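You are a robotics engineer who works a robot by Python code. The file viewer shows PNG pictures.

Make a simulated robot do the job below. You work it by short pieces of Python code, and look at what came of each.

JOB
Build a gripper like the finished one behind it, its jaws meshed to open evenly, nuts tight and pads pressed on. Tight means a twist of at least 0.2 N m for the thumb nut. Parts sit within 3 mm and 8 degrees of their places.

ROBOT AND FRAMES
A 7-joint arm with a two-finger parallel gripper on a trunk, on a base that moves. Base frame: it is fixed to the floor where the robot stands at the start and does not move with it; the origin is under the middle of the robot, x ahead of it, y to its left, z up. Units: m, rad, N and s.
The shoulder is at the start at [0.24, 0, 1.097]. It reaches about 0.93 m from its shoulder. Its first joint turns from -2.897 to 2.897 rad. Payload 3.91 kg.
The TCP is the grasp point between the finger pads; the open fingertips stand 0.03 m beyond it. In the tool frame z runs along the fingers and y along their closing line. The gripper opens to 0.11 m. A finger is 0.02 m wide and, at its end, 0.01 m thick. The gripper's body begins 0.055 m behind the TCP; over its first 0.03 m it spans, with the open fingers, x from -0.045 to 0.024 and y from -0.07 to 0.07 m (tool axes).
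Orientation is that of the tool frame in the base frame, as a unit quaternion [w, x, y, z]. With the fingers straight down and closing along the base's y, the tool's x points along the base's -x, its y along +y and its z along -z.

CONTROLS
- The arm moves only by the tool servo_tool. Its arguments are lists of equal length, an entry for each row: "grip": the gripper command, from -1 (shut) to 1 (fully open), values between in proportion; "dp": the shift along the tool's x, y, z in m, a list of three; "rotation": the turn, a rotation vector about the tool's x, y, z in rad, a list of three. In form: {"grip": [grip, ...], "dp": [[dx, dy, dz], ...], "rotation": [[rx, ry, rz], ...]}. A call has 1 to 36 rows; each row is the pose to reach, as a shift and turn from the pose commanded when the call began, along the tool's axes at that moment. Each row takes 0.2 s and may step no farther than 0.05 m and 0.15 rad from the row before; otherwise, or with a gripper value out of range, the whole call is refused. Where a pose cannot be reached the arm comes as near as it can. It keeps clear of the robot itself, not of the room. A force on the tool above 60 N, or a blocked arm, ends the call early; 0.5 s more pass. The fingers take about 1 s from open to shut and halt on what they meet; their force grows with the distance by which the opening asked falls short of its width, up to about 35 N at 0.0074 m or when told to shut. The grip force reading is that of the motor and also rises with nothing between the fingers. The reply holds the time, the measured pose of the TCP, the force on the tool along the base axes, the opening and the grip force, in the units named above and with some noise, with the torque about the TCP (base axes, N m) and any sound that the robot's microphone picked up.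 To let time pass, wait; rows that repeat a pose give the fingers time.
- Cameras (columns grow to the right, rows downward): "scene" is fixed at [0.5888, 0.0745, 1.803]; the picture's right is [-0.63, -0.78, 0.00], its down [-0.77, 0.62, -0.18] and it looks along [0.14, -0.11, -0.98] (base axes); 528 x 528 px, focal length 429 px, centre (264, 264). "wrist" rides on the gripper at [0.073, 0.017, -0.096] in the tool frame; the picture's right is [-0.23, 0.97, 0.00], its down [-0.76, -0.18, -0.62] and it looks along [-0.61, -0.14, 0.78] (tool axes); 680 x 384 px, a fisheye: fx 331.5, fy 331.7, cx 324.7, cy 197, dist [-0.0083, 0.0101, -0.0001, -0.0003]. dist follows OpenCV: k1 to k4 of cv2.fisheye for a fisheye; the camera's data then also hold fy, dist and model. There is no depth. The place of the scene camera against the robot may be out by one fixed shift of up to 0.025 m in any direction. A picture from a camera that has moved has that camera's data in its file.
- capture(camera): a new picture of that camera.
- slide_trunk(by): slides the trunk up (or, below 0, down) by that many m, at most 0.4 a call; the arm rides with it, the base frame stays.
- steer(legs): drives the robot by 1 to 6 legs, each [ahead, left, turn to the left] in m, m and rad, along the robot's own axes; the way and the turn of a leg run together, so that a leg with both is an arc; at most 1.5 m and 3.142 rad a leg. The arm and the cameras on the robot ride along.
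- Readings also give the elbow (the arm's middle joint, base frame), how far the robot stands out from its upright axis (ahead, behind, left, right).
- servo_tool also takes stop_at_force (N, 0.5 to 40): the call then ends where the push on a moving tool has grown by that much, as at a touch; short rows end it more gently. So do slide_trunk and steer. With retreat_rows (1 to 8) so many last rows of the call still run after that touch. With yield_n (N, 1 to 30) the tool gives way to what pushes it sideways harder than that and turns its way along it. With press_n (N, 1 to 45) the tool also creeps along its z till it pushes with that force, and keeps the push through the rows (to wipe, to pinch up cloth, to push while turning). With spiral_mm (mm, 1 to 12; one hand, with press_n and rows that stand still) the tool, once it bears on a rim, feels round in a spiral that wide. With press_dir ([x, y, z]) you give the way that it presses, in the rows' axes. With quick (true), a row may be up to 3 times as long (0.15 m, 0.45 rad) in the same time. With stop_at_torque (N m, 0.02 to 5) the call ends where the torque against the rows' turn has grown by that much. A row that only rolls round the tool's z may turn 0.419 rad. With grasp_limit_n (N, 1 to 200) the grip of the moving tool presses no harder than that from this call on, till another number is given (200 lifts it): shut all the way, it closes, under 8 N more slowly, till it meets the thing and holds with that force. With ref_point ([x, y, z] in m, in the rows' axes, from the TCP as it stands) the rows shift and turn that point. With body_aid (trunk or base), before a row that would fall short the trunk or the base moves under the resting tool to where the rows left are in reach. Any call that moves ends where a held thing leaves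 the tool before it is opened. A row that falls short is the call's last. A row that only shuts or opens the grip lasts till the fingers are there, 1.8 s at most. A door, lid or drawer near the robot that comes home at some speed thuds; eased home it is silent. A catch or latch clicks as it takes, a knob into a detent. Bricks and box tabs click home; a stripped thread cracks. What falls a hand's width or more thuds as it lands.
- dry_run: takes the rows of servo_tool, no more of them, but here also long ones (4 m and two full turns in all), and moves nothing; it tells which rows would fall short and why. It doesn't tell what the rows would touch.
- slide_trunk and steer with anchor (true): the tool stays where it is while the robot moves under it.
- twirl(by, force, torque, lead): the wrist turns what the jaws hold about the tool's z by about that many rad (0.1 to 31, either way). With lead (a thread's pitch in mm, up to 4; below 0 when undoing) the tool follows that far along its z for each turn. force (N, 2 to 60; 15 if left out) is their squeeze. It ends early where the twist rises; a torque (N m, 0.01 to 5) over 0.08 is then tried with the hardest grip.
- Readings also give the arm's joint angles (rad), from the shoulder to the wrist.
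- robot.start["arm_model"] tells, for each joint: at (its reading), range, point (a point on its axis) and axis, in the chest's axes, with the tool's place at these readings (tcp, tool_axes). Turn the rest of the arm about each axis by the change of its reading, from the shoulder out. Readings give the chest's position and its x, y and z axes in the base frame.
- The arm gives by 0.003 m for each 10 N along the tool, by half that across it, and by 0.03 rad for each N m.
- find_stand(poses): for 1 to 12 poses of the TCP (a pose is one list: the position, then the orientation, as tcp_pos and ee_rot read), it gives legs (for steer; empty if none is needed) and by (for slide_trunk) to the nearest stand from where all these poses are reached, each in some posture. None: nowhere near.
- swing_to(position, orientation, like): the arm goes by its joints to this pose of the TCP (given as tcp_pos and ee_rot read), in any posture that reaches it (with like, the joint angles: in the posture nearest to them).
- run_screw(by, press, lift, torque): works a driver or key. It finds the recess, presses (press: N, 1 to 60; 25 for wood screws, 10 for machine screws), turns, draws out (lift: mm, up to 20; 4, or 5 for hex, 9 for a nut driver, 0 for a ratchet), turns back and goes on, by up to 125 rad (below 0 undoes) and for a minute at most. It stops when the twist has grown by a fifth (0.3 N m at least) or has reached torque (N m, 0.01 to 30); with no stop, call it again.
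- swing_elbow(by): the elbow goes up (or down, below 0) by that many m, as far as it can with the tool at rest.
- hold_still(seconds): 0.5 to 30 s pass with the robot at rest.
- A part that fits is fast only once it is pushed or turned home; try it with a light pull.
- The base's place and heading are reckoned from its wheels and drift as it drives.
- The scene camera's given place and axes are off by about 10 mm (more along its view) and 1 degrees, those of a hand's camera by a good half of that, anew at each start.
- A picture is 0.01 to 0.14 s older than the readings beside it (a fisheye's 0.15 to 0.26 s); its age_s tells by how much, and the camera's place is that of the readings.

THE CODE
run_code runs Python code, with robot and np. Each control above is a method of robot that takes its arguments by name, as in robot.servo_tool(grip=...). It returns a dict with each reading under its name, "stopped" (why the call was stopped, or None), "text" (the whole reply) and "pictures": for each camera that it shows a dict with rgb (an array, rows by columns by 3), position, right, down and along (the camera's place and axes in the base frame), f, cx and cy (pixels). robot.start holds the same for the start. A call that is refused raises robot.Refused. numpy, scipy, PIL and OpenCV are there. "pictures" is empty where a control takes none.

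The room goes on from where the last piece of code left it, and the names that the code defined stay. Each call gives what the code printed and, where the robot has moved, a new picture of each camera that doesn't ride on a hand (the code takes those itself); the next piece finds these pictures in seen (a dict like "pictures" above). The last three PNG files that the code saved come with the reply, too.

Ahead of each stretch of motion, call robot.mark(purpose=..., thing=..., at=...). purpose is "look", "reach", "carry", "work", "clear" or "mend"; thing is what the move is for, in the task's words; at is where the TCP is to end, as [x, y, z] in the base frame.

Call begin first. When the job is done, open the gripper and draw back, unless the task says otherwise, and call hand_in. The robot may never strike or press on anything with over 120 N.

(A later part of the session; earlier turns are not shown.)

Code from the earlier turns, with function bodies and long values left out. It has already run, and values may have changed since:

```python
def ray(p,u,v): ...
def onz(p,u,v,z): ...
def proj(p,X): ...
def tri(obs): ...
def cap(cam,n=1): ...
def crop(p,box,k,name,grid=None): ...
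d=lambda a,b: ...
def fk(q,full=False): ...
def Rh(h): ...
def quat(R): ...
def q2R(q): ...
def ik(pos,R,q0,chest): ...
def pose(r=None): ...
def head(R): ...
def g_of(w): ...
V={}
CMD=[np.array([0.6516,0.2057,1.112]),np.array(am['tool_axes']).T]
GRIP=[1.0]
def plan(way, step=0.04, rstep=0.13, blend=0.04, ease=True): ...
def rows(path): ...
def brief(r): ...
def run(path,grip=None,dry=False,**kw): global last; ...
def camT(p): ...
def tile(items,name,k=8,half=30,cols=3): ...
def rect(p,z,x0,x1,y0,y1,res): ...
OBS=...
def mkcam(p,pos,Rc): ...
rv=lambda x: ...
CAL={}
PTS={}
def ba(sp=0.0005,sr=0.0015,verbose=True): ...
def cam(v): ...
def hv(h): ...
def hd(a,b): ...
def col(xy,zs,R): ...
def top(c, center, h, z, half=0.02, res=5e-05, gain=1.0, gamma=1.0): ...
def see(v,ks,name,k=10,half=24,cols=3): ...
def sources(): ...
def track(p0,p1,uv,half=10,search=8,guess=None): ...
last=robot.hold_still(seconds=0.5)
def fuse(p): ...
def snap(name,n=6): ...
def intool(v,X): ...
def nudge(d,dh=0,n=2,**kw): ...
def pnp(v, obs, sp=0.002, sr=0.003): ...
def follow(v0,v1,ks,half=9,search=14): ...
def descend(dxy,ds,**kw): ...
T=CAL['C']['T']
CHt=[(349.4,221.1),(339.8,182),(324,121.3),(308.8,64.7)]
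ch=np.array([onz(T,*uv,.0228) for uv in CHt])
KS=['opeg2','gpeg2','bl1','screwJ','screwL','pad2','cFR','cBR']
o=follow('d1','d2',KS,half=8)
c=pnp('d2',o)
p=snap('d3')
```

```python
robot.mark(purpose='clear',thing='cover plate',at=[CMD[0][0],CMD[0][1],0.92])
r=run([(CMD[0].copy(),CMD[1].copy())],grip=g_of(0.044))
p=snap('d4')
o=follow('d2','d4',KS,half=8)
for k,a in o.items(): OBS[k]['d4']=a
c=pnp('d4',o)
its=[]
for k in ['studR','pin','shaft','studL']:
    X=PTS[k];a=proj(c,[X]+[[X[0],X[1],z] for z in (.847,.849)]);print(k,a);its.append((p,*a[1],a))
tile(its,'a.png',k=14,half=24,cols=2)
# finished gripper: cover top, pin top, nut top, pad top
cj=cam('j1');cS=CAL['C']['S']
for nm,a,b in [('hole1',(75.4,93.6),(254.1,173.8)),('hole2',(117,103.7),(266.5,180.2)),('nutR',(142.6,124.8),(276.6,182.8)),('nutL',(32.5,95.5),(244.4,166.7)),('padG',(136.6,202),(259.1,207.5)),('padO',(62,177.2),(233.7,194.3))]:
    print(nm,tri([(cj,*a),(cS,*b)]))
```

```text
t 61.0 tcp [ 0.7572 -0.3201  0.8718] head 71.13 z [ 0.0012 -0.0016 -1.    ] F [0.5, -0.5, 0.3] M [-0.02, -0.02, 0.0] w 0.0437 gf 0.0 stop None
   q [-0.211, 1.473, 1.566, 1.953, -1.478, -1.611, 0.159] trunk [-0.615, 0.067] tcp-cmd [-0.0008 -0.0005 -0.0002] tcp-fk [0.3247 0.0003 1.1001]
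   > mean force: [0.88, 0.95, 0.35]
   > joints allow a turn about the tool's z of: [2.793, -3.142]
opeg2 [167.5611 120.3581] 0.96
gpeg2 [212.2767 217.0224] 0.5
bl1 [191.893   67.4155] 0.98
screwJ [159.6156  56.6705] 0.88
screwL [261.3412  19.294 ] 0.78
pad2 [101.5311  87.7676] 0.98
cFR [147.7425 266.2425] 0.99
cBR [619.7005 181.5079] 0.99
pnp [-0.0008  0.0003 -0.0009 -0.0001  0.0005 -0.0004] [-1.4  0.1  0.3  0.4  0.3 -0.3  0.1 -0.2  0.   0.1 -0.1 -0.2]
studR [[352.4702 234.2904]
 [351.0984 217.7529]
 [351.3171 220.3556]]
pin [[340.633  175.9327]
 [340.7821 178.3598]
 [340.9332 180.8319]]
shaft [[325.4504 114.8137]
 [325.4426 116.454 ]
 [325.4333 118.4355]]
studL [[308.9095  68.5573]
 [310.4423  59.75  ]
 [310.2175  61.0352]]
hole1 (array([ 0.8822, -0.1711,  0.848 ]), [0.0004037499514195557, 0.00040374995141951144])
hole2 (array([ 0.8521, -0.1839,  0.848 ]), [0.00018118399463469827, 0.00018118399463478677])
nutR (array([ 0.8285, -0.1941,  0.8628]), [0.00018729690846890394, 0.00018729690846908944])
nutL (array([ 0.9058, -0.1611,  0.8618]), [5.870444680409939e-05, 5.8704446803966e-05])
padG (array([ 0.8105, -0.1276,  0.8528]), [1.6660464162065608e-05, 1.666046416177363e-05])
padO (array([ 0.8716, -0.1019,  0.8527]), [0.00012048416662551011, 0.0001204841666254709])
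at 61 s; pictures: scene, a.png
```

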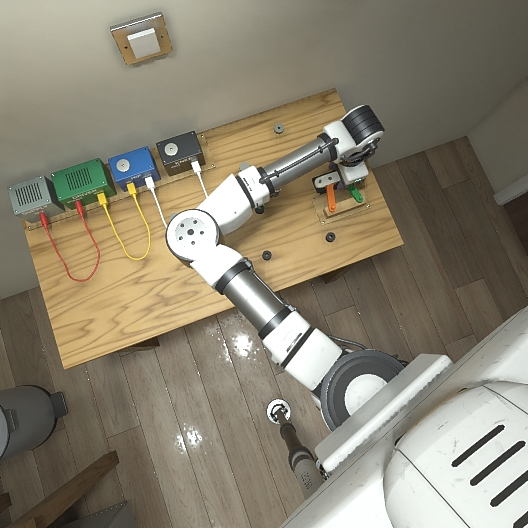

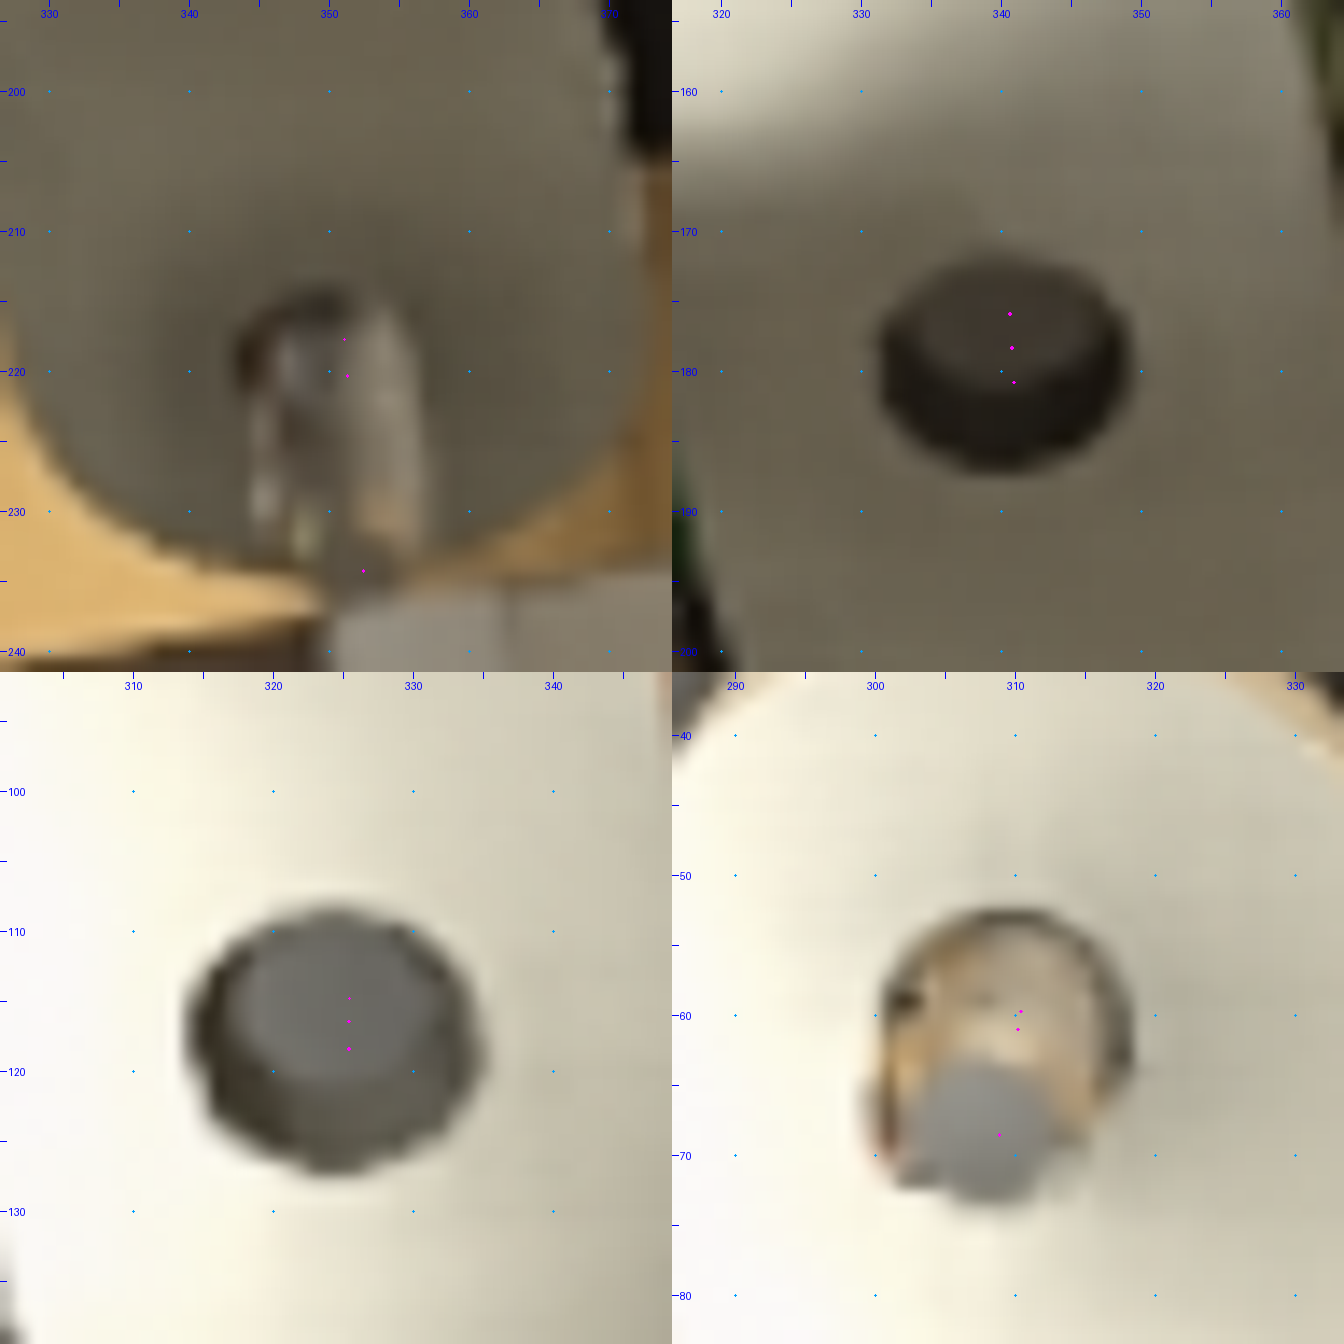

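```python
n=hv(-19)
print('wall',[round(float(n@onz(cS,*a,0)),4) for a in [(467,136),(375,168),(0,299)]],[round(float(n@onz(cam('k1'),*a,0)),4) for a in [(88,103),(201,92)]],'edge',n@PTS['cBR'],'nut2',n@PTS['nut2'],'nut1',n@PTS['nut1'],n@PTS['screwB'])
Sx=cap('scene',6);cs=mkcam(Sx,cS['position'],np.stack([cS['right'],cS['down'],cS['along']],1))
q=np.array(last['joint angles']);_,_,pp=fk(q,True);ch_=np.array([.3248,.0007,1.1]);wc=pp[5]+ch_;fh=hd(pp[4],pp[5]);print(wc,fh)
pts=[]
for s in (-.03,.03):
    for a in np.linspace(0,2*np.pi,60): pts.append(wc+s*hv(fh+90)+.036*(np.cos(a)*hv(fh)+np.sin(a)*np.array([0,0,1])))
a=proj(cs,wc)[0];tile([(Sx,a[0]-5,a[1]+15,proj(cs,pts))],'a.png',k=10,half=55)
q2,_=ik(np.array([.95,-.3036,.833]),Rh(161),q,ch_);_,_,pp=fk(q2,True);print(q2,hd(pp[4],pp[5]))
```

```text
wall [1.058, 1.0573, 1.0525] [1.0699, 1.0665] edge 1.0597011821985376 nut2 0.9969387693593562 nut1 0.8647635191599436 0.9630031555222961
[ 0.7566 -0.3194  1.0767] -99.6873423793891
[-0.1439  1.46    1.5948  1.3302 -1.4688 -1.5212 -0.8586] -68.1900862822475
at 61 s; pictures: a.png
```

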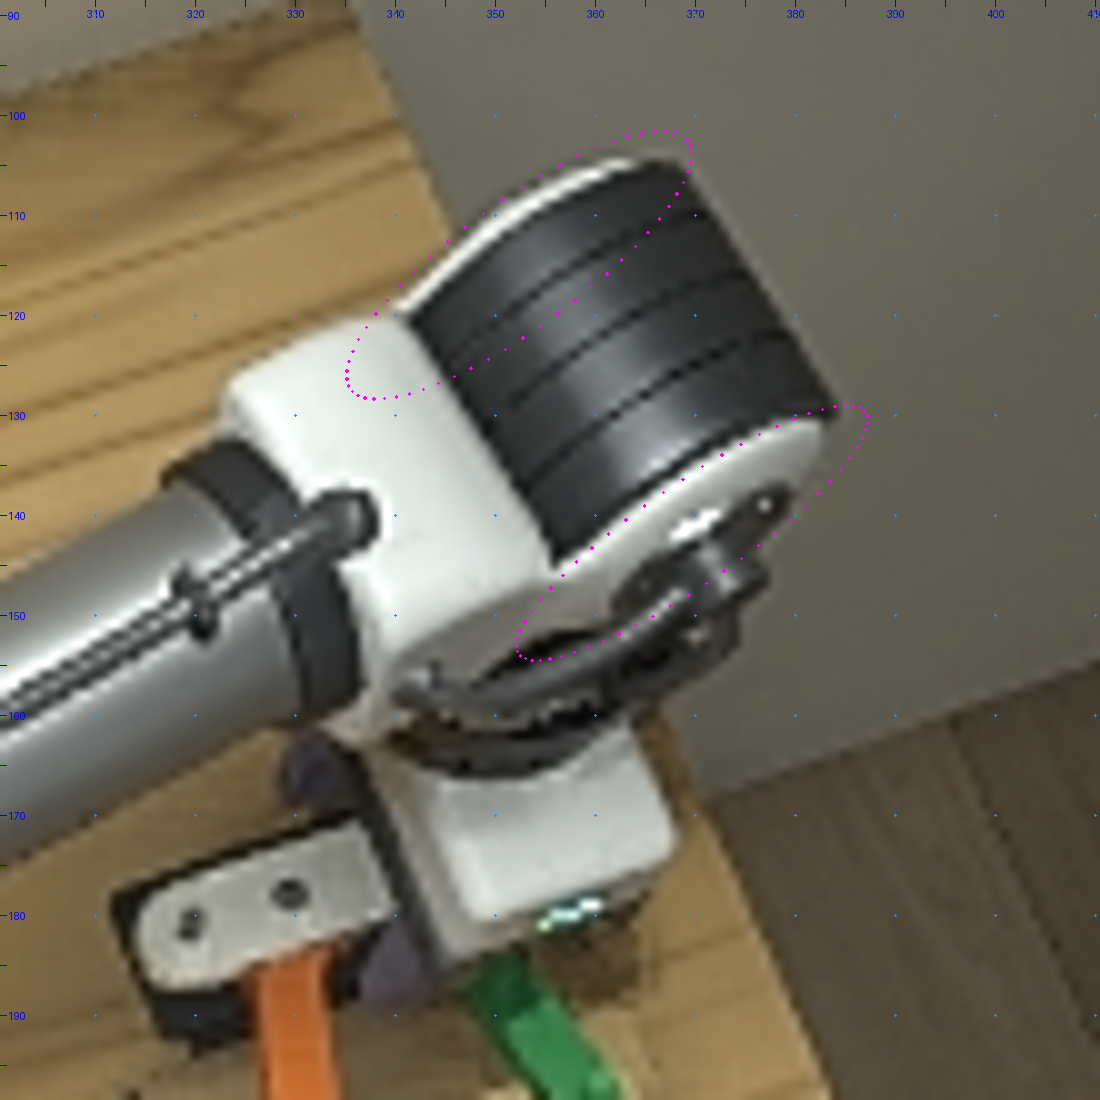

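```python
for z in (.97,.99,1.01): print([np.round(intool('d4',onz(cs,*a,z)),3) for a in [(349,180.5),(368,174)]])
del OBS['opeg2']['d4']
g=PTS['nut2'].copy();g[2]=.862;g-=0.006*n
robot.mark(purpose='reach',thing='thumb nut',at=[PTS['nut2'][0],PTS['nut2'][1],0.833])
pa=plan([((CMD[0][0],CMD[0][1],0.905),73),((g[0]-.03,g[1],0.90),161),(g,161)])
pa=pa+pa[-1:]
r=run(pa,dry=True)
```

```text
[array([ 0.021, -0.054, -0.099]), array([-0.021, -0.054, -0.099])]
[array([ 0.028, -0.06 , -0.119]), array([-0.013, -0.06 , -0.119])]
[array([ 0.035, -0.065, -0.139]), array([-0.005, -0.066, -0.139])]
17 rows every row is in reach
at 61 s; pictures: scene
```

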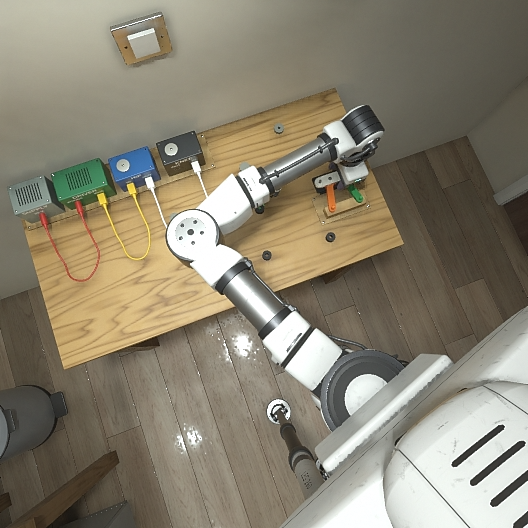

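```python
r=run(pa)
p=snap('n1');crop(p,(0,0,680,384),2,'a.png')
see('n1',['nut2'],'b.png',k=12,half=40)
```

```text
t 64.6 tcp [ 0.9461 -0.3036  0.8625] head 160.66 z [-0.0059  0.001  -1.    ] F [0.4, 0.4, 0.6] M [0.0, 0.01, 0.03] w 0.0437 gf 0.1 stop None
   q [-0.154, 1.461, 1.524, 1.358, -1.459, -1.595, -0.866] trunk [-0.615, 0.067] tcp-cmd [ 0.0019 -0.002   0.0005] tcp-fk [ 0.325  -0.0008  1.1013]
   > joints allow a turn about the tool's z of: [3.84, -2.094]
nut2 [336.9031 138.1338]
at 65 s; pictures: scene, a.png, b.png
```

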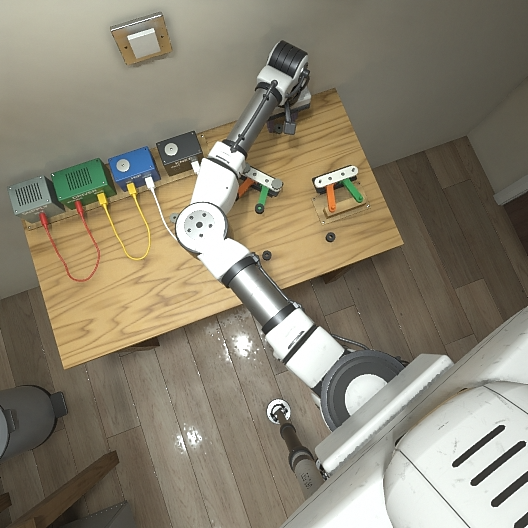

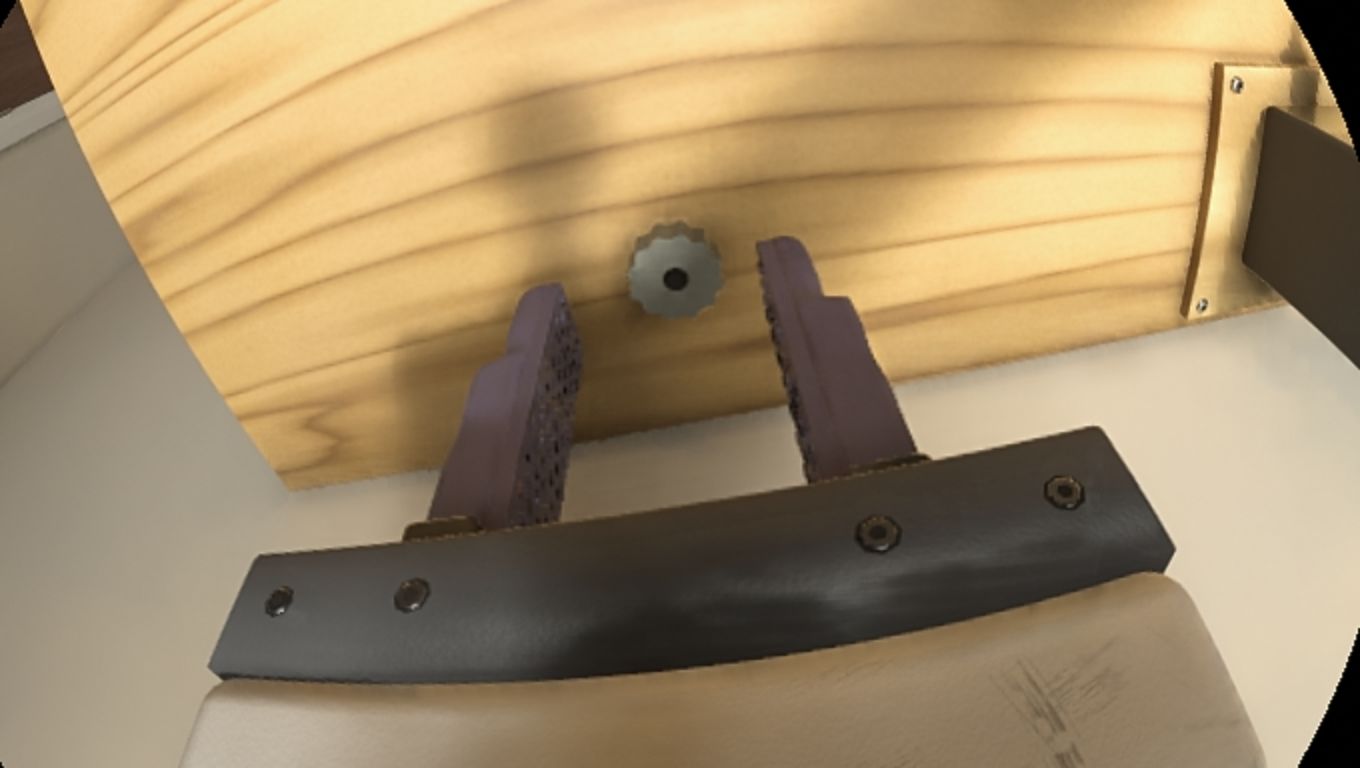

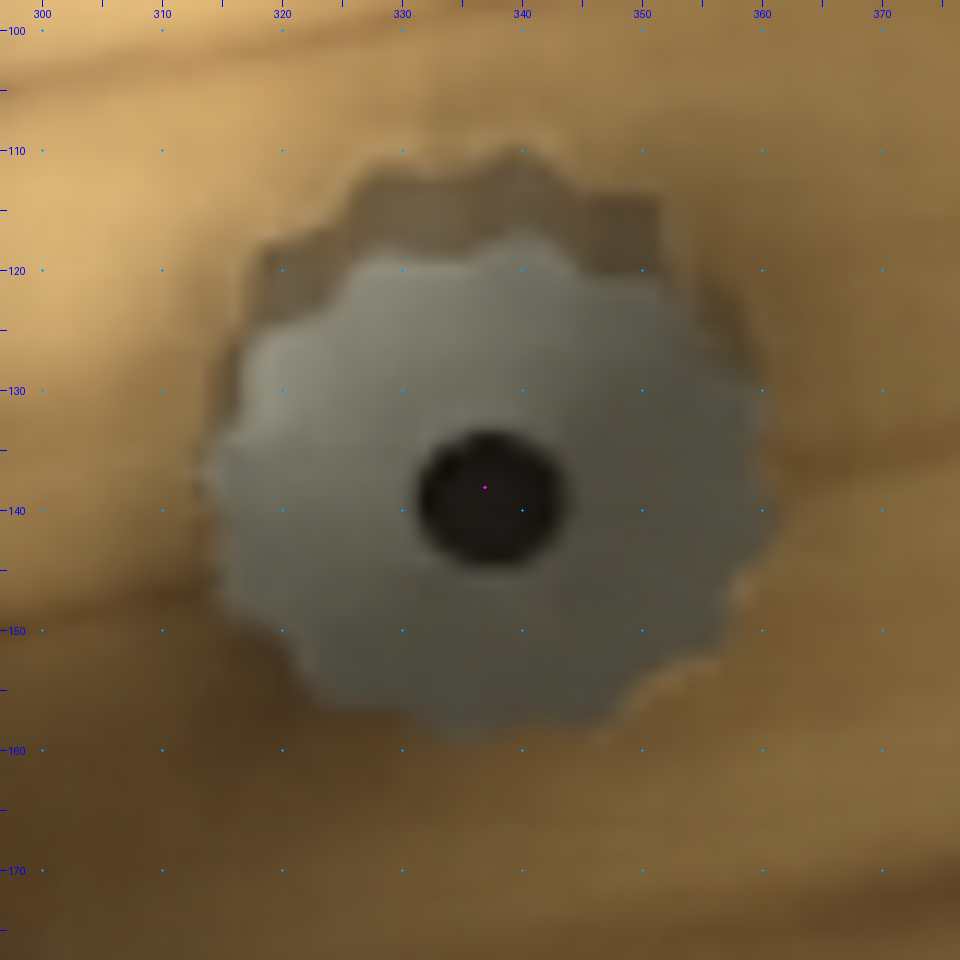

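```python
OBS['nut2']['n1']=(337.5,139.1)
c=cam('n1');X=onz(c,337.5,139.1,.814);print(X,c['tcp'],CMD[0])
g=X+(CMD[0]-c['tcp'])*.4
r=run(col(g,[.855,.845,.837,.834,.8335],161),grip=g_of(0.038),stop_at_force=5)
p=snap('n2')
e=proj(T,[[0,0,.0195]])
tile([(p,*e[0],e)],'a.png',k=12,half=40)
```

```text
[ 0.9507 -0.3037  0.814 ] [ 0.9453 -0.3036  0.8619] [ 0.9442 -0.3016  0.862 ]
t 66.4 tcp [ 0.9509 -0.304   0.8333] head 161.24 z [-0.0043 -0.0013 -1.    ] F [0.6, 0.1, 0.5] M [0.01, 0.01, 0.02] w 0.0376 gf 0.0 stop None
   q [-0.141, 1.419, 1.543, 1.323, -1.421, -1.562, -0.853] trunk [-0.615, 0.067] tcp-cmd [ 0.0006 -0.001  -0.0002] tcp-fk [0.3252 0.0006 1.1009]
   > joints allow a turn about the tool's z of: [3.84, -2.094]
at 66 s; pictures: scene, a.png
```

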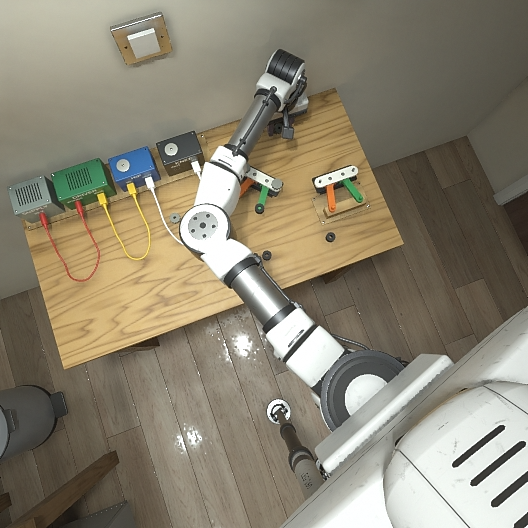

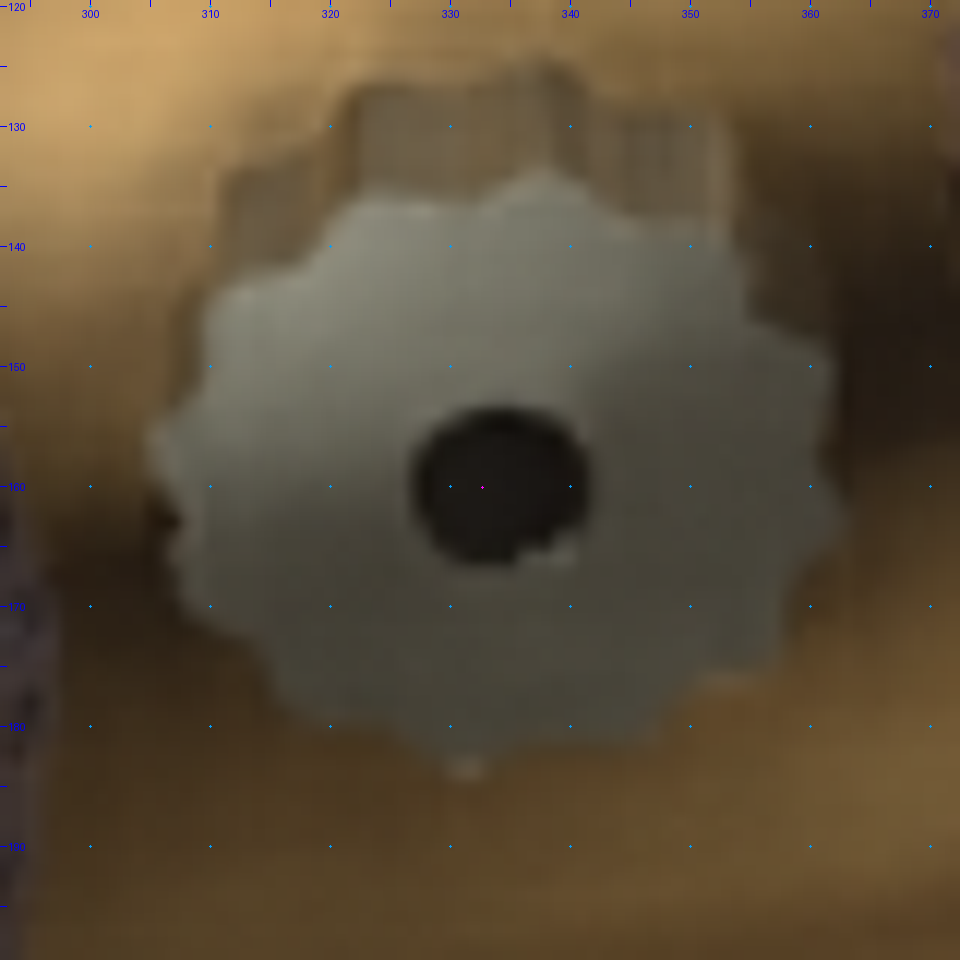

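```python
r=run([(CMD[0].copy(),CMD[1].copy())],grip=-1)
p=snap('n3')
assert 0.018<r['gripper_width']<0.028
t=PTS['studR']
robot.mark(purpose='carry',thing='thumb nut',at=[t[0],t[1],0.892])
pa=plan([((g[0]-.012,g[1],0.875),161),((g[0]-.07,g[1]-.015,0.91),161),((t[0]+.004,t[1],0.912),161),((t[0],t[1],0.897),161)])
pa=pa[:-1]+col(t,[.8985,.897],161)
for p_,R_ in pa[-5:]:print(p_)
r=run(pa)
p=snap('e1');crop(p,(0,0,680,384),2,'a.png')
tile([(V['n3'],*e[0],e),(p,*e[0],e)],'c.png',k=10,half=36)
see('e1',['studL','opeg2','gpeg2','bl2','bl3','screwK','screwJ','screwL','screwM','shaft','pad1','nut1'],'b.png',k=10,half=18,cols=4)
```

```text
t 67.2 tcp [ 0.951  -0.304   0.8333] head 161.24 z [-0.0043 -0.0013 -1.    ] F [-0.8, -0.4, -0.5] M [-0.01, 0.03, -0.04] w 0.0244 gf 34.4 stop None
   q [-0.14, 1.419, 1.543, 1.323, -1.421, -1.562, -0.852] trunk [-0.615, 0.067] tcp-cmd [ 0.0007 -0.001  -0.0002] tcp-fk [0.3256 0.0011 1.1009]
   > mean force: [-0.09, -0.03, -0.04]
   > joints allow a turn about the tool's z of: [3.84, -2.094]
[ 0.8069 -0.34    0.9111]
[ 0.7734 -0.3498  0.9079]
[ 0.7517 -0.3557  0.9007]
[ 0.7453 -0.3573  0.8985]
[ 0.7453 -0.3573  0.897 ]
t 69.5 tcp [ 0.7432 -0.3581  0.8967] head 161.24 z [-0.0062 -0.001  -1.    ] F [-0.2, -0.6, -0.3] M [-0.03, 0.01, 0.0] w 0.0244 gf 35.5 stop None
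   q [-0.096, 1.473, 1.494, 1.881, -1.504, -1.672, -1.452] trunk [-0.615, 0.067] tcp-cmd [-0.0021 -0.0008 -0.0003] tcp-fk [0.3228 0.0007 1.0996]
   > joints allow a turn about the tool's z of: [4.363, -1.571]
studL [497.2667 114.0557]
opeg2 [470.707  -23.4416]
gpeg2 [316.2961  -2.6876]
bl2 [476.0997 -48.6407]
bl3 [282.114 -19.817]
screwK [269.7965 -22.3926]
screwJ [472.7702 -54.9372]
screwL [483.4074  42.0867]
screwM [297.2933  73.1824]
shaft [442.5376 109.1871]
pad1 [657.3969 -74.513 ]
nut1 [726.8807 109.294 ]
at 70 s; pictures: scene, a.png, c.png, b.png
```

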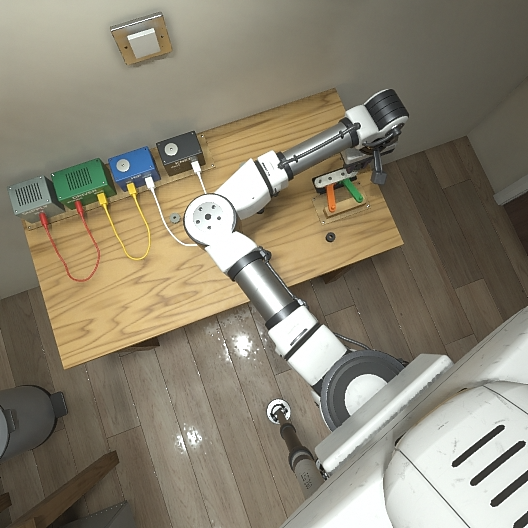

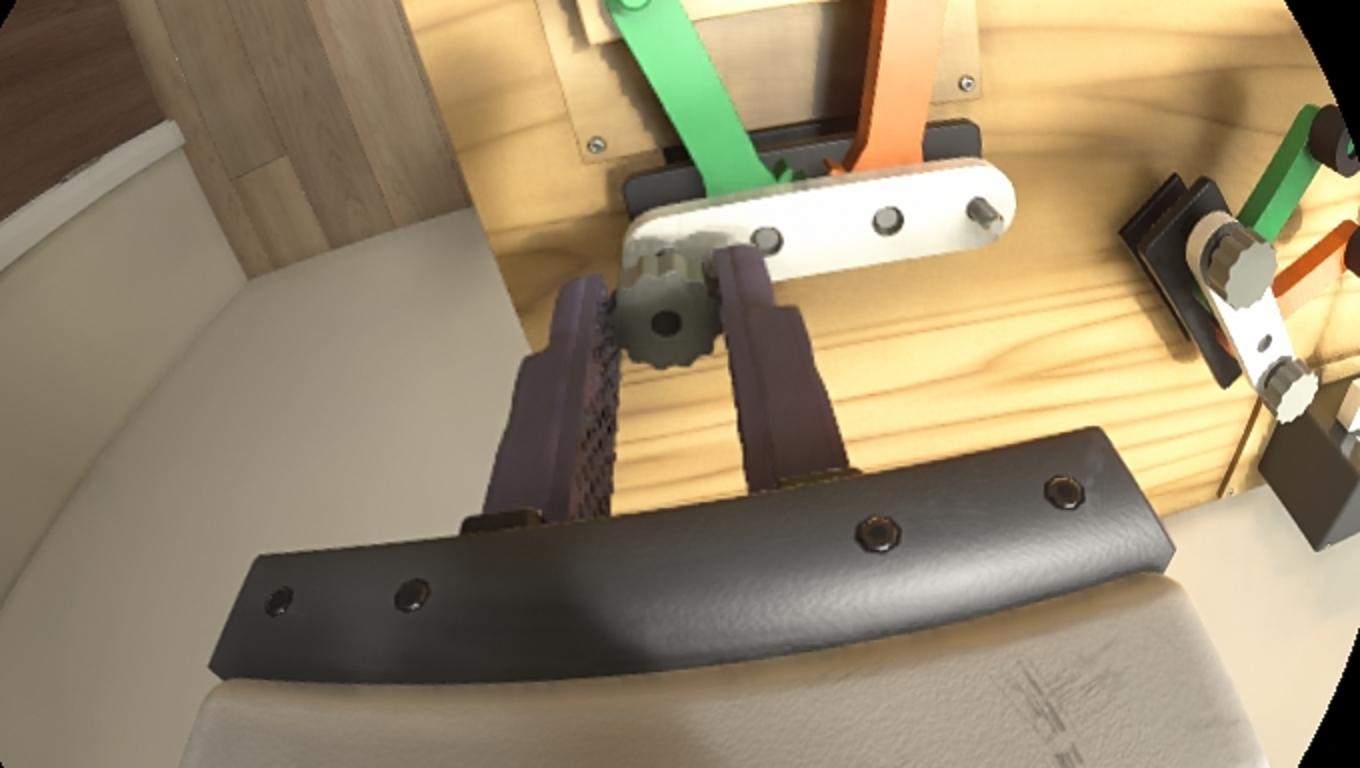

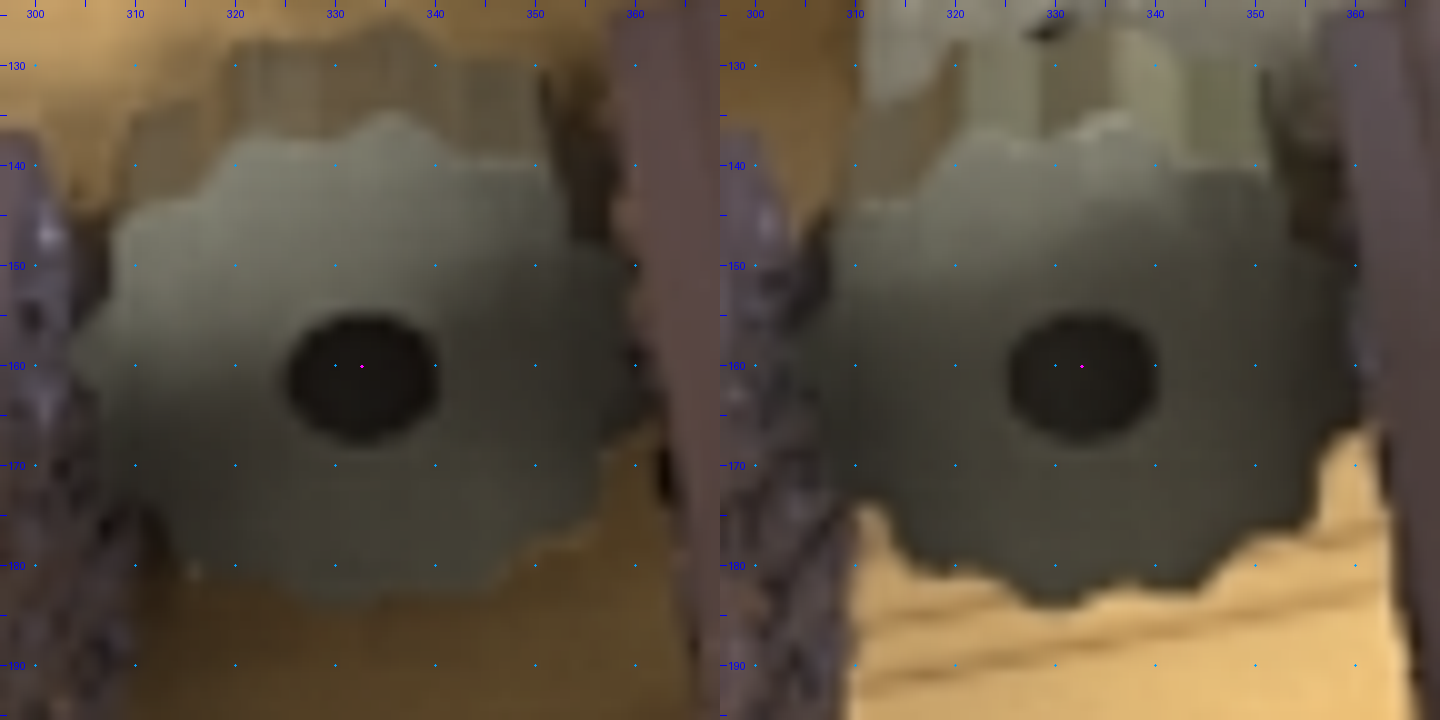

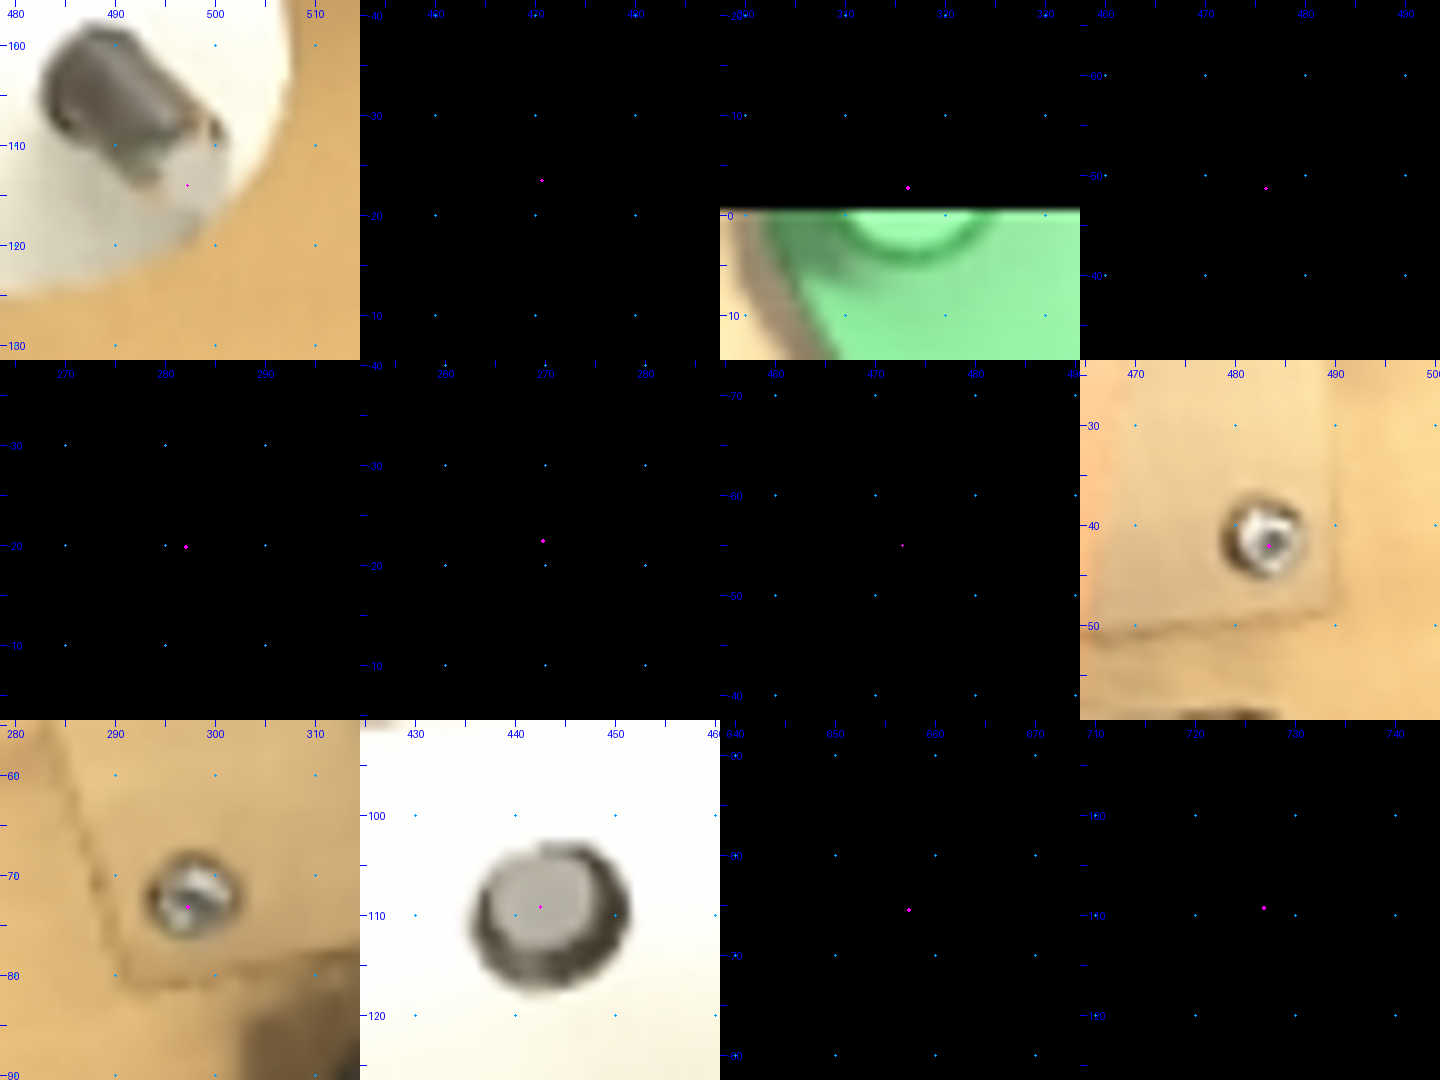

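```python
for k,a in dict(studL=(308,68.4),shaft=(324.6,114.6),pin=(340,176.3),studR=(351.6,234)).items(): OBS[k]['d4']=a
for k,a in dict(studL=(497.9,113.3),shaft=(442.7,108.4),screwL=(483.5,41.5),screwM=(297.7,72.6),gpeg2=(316.7,-3.3)).items(): OBS[k]['e1']=a
ba(sp=0.0012,sr=0.003,verbose=['shaft','pin','studL','studR'])
T=CAL['C']['T']
nh=onz(T,332.8,161.3,.0194);print(nh)
print('sym',PTS['shaft']+PTS['pin']-PTS['studL'])
print('off',intool('e1',PTS['studR'])-nh,cam('e1')['R'][:,2])
see('e1',['pin','bl4'],'a.png',k=14,half=15)
```

```text
cost 64.41691627429826 dof 297
HE [ 0.0031 -0.0022 -0.0078  0.0015 -0.0079 -0.0017] [0.0004 0.0002 0.0007 0.0017 0.0014 0.0015]
S [-0.0059 -0.0028 -0.0044 -0.0037  0.0238  0.0018]
zt 0.8000024032720284 0.00047845917506891334 fing [-0.0006  0.0008  0.0004]
d1 [-0.0004  0.0007  0.0016 -0.0003 -0.001   0.0003]
d2 [ 0.0004  0.0013  0.0009 -0.0003 -0.0012  0.0007]
d4 [-0.0005  0.     -0.0008  0.0007  0.0013 -0.0002]
e1 [ 0.0003 -0.0004  0.0001 -0.0001 -0.      0.0003]
g1 [ 0.0001 -0.0004 -0.0003 -0.0003  0.0003  0.0001]
j1 [-0.0005  0.0026  0.0006 -0.0002  0.0009 -0.0101]
j2 [-0.0003 -0.0005 -0.0004 -0.0008 -0.0007 -0.0003]
j3 [-0.0003 -0.0008 -0.0001 -0.0017  0.0008  0.0005]
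j4 [-0.0002 -0.0004 -0.0004 -0.001   0.0003  0.0014]
j5 [-0.0003 -0.     -0.0006 -0.0007  0.0001  0.0021]
j6 [ 0.0007 -0.0001 -0.0005  0.0002 -0.0015  0.0006]
k1 [ 0.0005 -0.0004 -0.0001  0.0012  0.0001 -0.0011]
k2 [ 0.0003 -0.0003  0.0011  0.0004  0.0011 -0.0016]
k4 [-0.0001  0.0006  0.      0.0016  0.0002 -0.0009]
n1 [-0.0003 -0.0001 -0.0001  0.0001  0.0001  0.    ]
o1 [ 0.0001 -0.0004 -0.0006 -0.0008 -0.0003  0.0006]
o2 [ 0.0005 -0.0007 -0.0003  0.0022 -0.0002  0.0018]
o3 [ 0.0004 -0.0001 -0.0009  0.0001  0.0002 -0.0005]
w1 [-0.0004  0.0003  0.0014  0.0006 -0.0001  0.    ]
studL [ 0.7722 -0.2782  0.8596] sd [0.0003 0.0004 0.0006] {'S': [-0.0, 0.3], 'j2': [-0.1, -0.2], 'j3': [0.0, -0.1], 'j4': [-0.2, 0.1], 'j6': [0.1, 0.2], 'k1': [0.0, 0.3], 'k2': [0.1, -0.2], 'd4': [-0.0, 0.0], 'e1': [-0.2, -0.0]}
studR [ 0.7452 -0.3574  0.8589] sd [0.0004 0.0004 0.0007] {'S': [0.1, -0.1], 'j2': [-0.2, 0.1], 'j3': [0.1, 0.0], 'j4': [0.1, 0.1], 'j5': [0.3, 0.0], 'j6': [-0.3, -0.2], 'd4': [0.0, 0.0]}
shaft [ 0.764  -0.3023  0.8453] sd [0.0003 0.0004 0.0006] {'S': [0.0, 0.1], 'w1': [-0.5, -0.0], 'j1': [-0.1, 0.1], 'j2': [0.2, 0.3], 'j4': [0.2, -0.2], 'j6': [-0.3, -0.4], 'k1': [0.3, -0.2], 'k2': [-0.1, -0.1], 'd4': [0.1, 0.1], 'e1': [0.2, 0.0]}
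pin [ 0.7533 -0.3331  0.8451] sd [0.0004 0.0004 0.0006] {'S': [-0.1, 0.3], 'w1': [-0.2, 0.2], 'j1': [0.2, -0.2], 'j2': [-0.0, -0.1], 'j3': [-0.2, 0.2], 'j4': [0.0, -0.1], 'j5': [-0.1, -0.1], 'j6': [0.3, 0.2], 'k4': [0.1, -0.1], 'd4': [0.0, -0.3]}
[-0.0005 -0.0001  0.0194]
sym [ 0.7452 -0.3571  0.8308]
off [0.0001 0.0011 0.019 ] [-0.0043 -0.0009 -1.    ]
pin [382.5405 117.9394]
bl4 [294.5508  21.9178]
at 70 s; pictures: a.png
```

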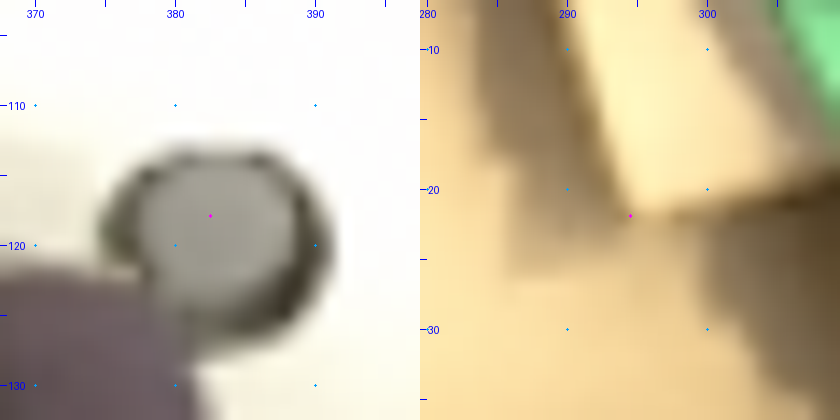

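```python
OBS['pin']['e1']=(382.9,118.1);OBS['bl4']['e1']=(294.7,22.4)
r=nudge([.0001,.0012,.0035],n=3)
p=snap('e2')
KS=['studL','shaft','pin','screwL','screwM','bl4']
o=follow('e1','e2',KS,half=7)
for k,a in o.items(): OBS[k]['e2']=a
c=pnp('e2',o);print('off',intool('e2',PTS['studR'])-nh,c['R'][:,2])
```

```text
t 70.2 tcp [ 0.7451 -0.3572  0.8927] head 161.24 z [-0.0043 -0.0013 -1.    ] F [-0.2, -0.2, 0.0] M [0.01, 0.0, 0.02] w 0.0244 gf 34.2 stop None
   q [-0.099, 1.468, 1.501, 1.883, -1.497, -1.669, -1.449] trunk [-0.615, 0.067] tcp-cmd [-0.0005 -0.0011 -0.0008] tcp-fk [0.3244 0.0004 1.0997]
   > joints allow a turn about the tool's z of: [4.363, -1.571]
studL [498.1431 115.3606] 0.97
shaft [442.1093 110.7133] 0.97
pin [380.8628 120.6902] 0.94
screwL [483.6187  42.2559] 0.87
screwM [294.985   73.9315] 0.88
bl4 [291.368  22.944] 0.97
pnp [-0.0002  0.0002  0.0013 -0.0006 -0.      0.0004] [-0.1  0.3  0.2 -0.1  0.  -0.3  0.1 -0.  -0.   0.2 -0.1 -0. ]
off [ 0.0004 -0.0001  0.0159] [-0.0035 -0.0001 -1.    ]
at 70 s; pictures: scene
```

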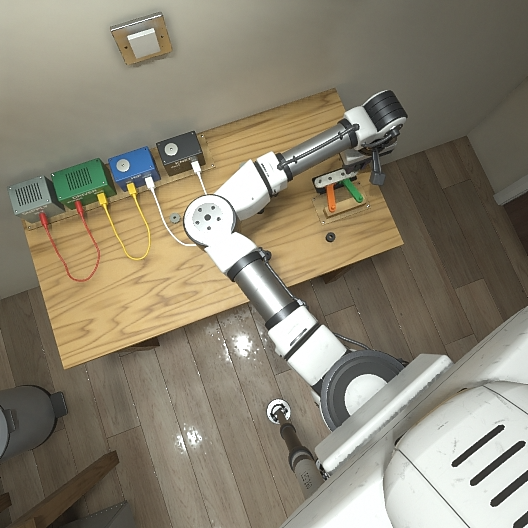

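```python
r=descend((.0003,0),np.arange(1,16)*.001,stop_at_force=4)
p=snap('e3')
o=follow('e2','e3',KS,half=7)
for k,a in o.items(): OBS[k]['e3']=a
c=pnp('e3',o);print('off',intool('e3',PTS['studR'])-nh,c['R'][:,2],c['tcp'],track(V['e2'],p,(332.8,161.3)))
crop(p,(270,70,420,200),7,'a.png')
```

```text
t 72.5 tcp [ 0.7446 -0.3573  0.8852] head 161.24 z [-0.0029 -0.0056 -1.    ] F [0.6, -4.6, -0.1] M [0.2, -0.02, -0.01] w 0.0244 gf 35.1 stop stopped in row 9: the force on the tool changed by as much as was asked; the commanded pose now lies on the row's line, as far along as the tool got
   q [-0.103, 1.456, 1.511, 1.887, -1.48, -1.658, -1.449] trunk [-0.615, 0.067] tcp-cmd [0. 0. 0.] tcp-fk [0.324  0.0003 1.0993]
   > joints allow a turn about the tool's z of: [4.363, -1.571]
   > stopped in row 9: the force on the tool changed by as much as was asked; the commanded pose now lies on the row's line, as far along as the tool got
studL [506.3774 123.1301] 0.93
shaft [447.9028 117.8717] 0.96
pin [384.302 127.668] 0.93
screwL [490.4645  45.3811] 0.87
screwM [294.5489  77.8076] 0.87
bl4 [290.4547  25.168 ] 0.97
pnp [-0.0001  0.0001  0.0005 -0.0011  0.0004  0.0003] [-0.2  0.4  0.2 -0.4 -0.1 -0.   0.  -0.1  0.   0.2  0.  -0.1]
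off [0.0003 0.0003 0.0075] [-0.0015 -0.0045 -1.    ] [ 0.745  -0.3574  0.8859] (array([332.773 , 161.2514]), 0.9966097474098206)
at 72 s; pictures: scene, a.png
```

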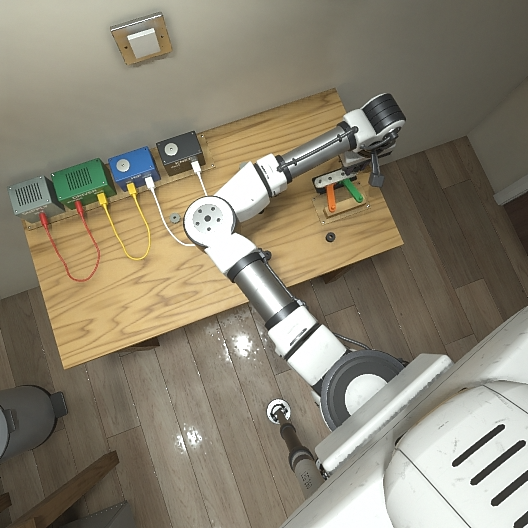

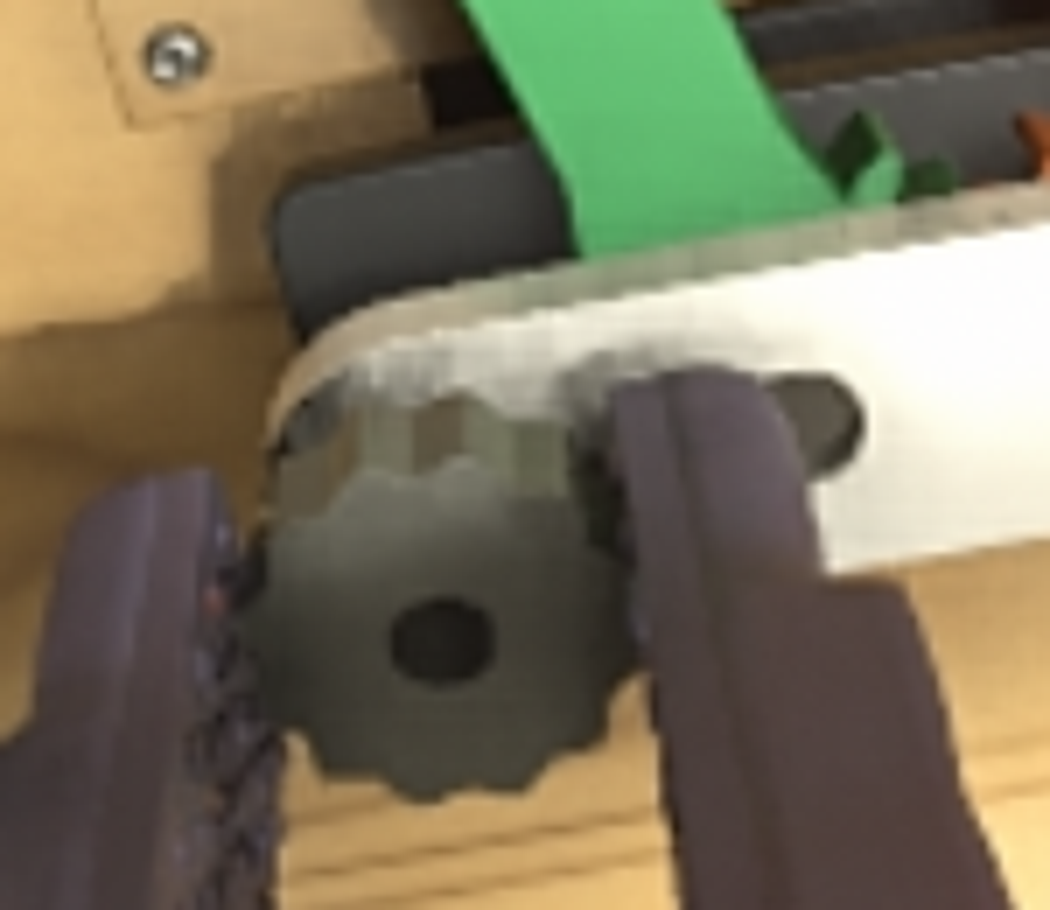

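```python
robot.mark(purpose='work',thing='thumb nut',at=[t[0],t[1],0.881])
def sync(r):
    global last
    last=r;CMD[0],CMD[1]=pose(r);GRIP[0]=g_of(r['gripper_width']);brief(r)
r=robot.twirl(by=31,force=15,torque=0.32,lead=1.0);sync(r)
p=snap('e4');crop(p,(0,0,680,384),2,'a.png')
```

```text
t 133.4 tcp [ 0.7461 -0.3578  0.8806] head -41.22 z [-0.0021 -0.0056 -1.    ] F [-0.1, -0.2, 0.9] M [-0.01, 0.01, 0.01] w 0.0394 gf 0.1 stop the twist at the wrist rose to the torque asked for
   q [-0.079, 1.262, 1.374, 1.883, -1.328, -1.84, 2.119] trunk [-0.615, 0.067] tcp-cmd [0. 0. 0.] tcp-fk [0.3246 0.     1.0991]
   > mean force: [-0.09, 0.32, 0.07]
   > fingers rolled: 25.482
   > strokes: 10
   > stopped: the twist at the wrist rose to the torque asked for
at 133 s; pictures: scene, a.png
```

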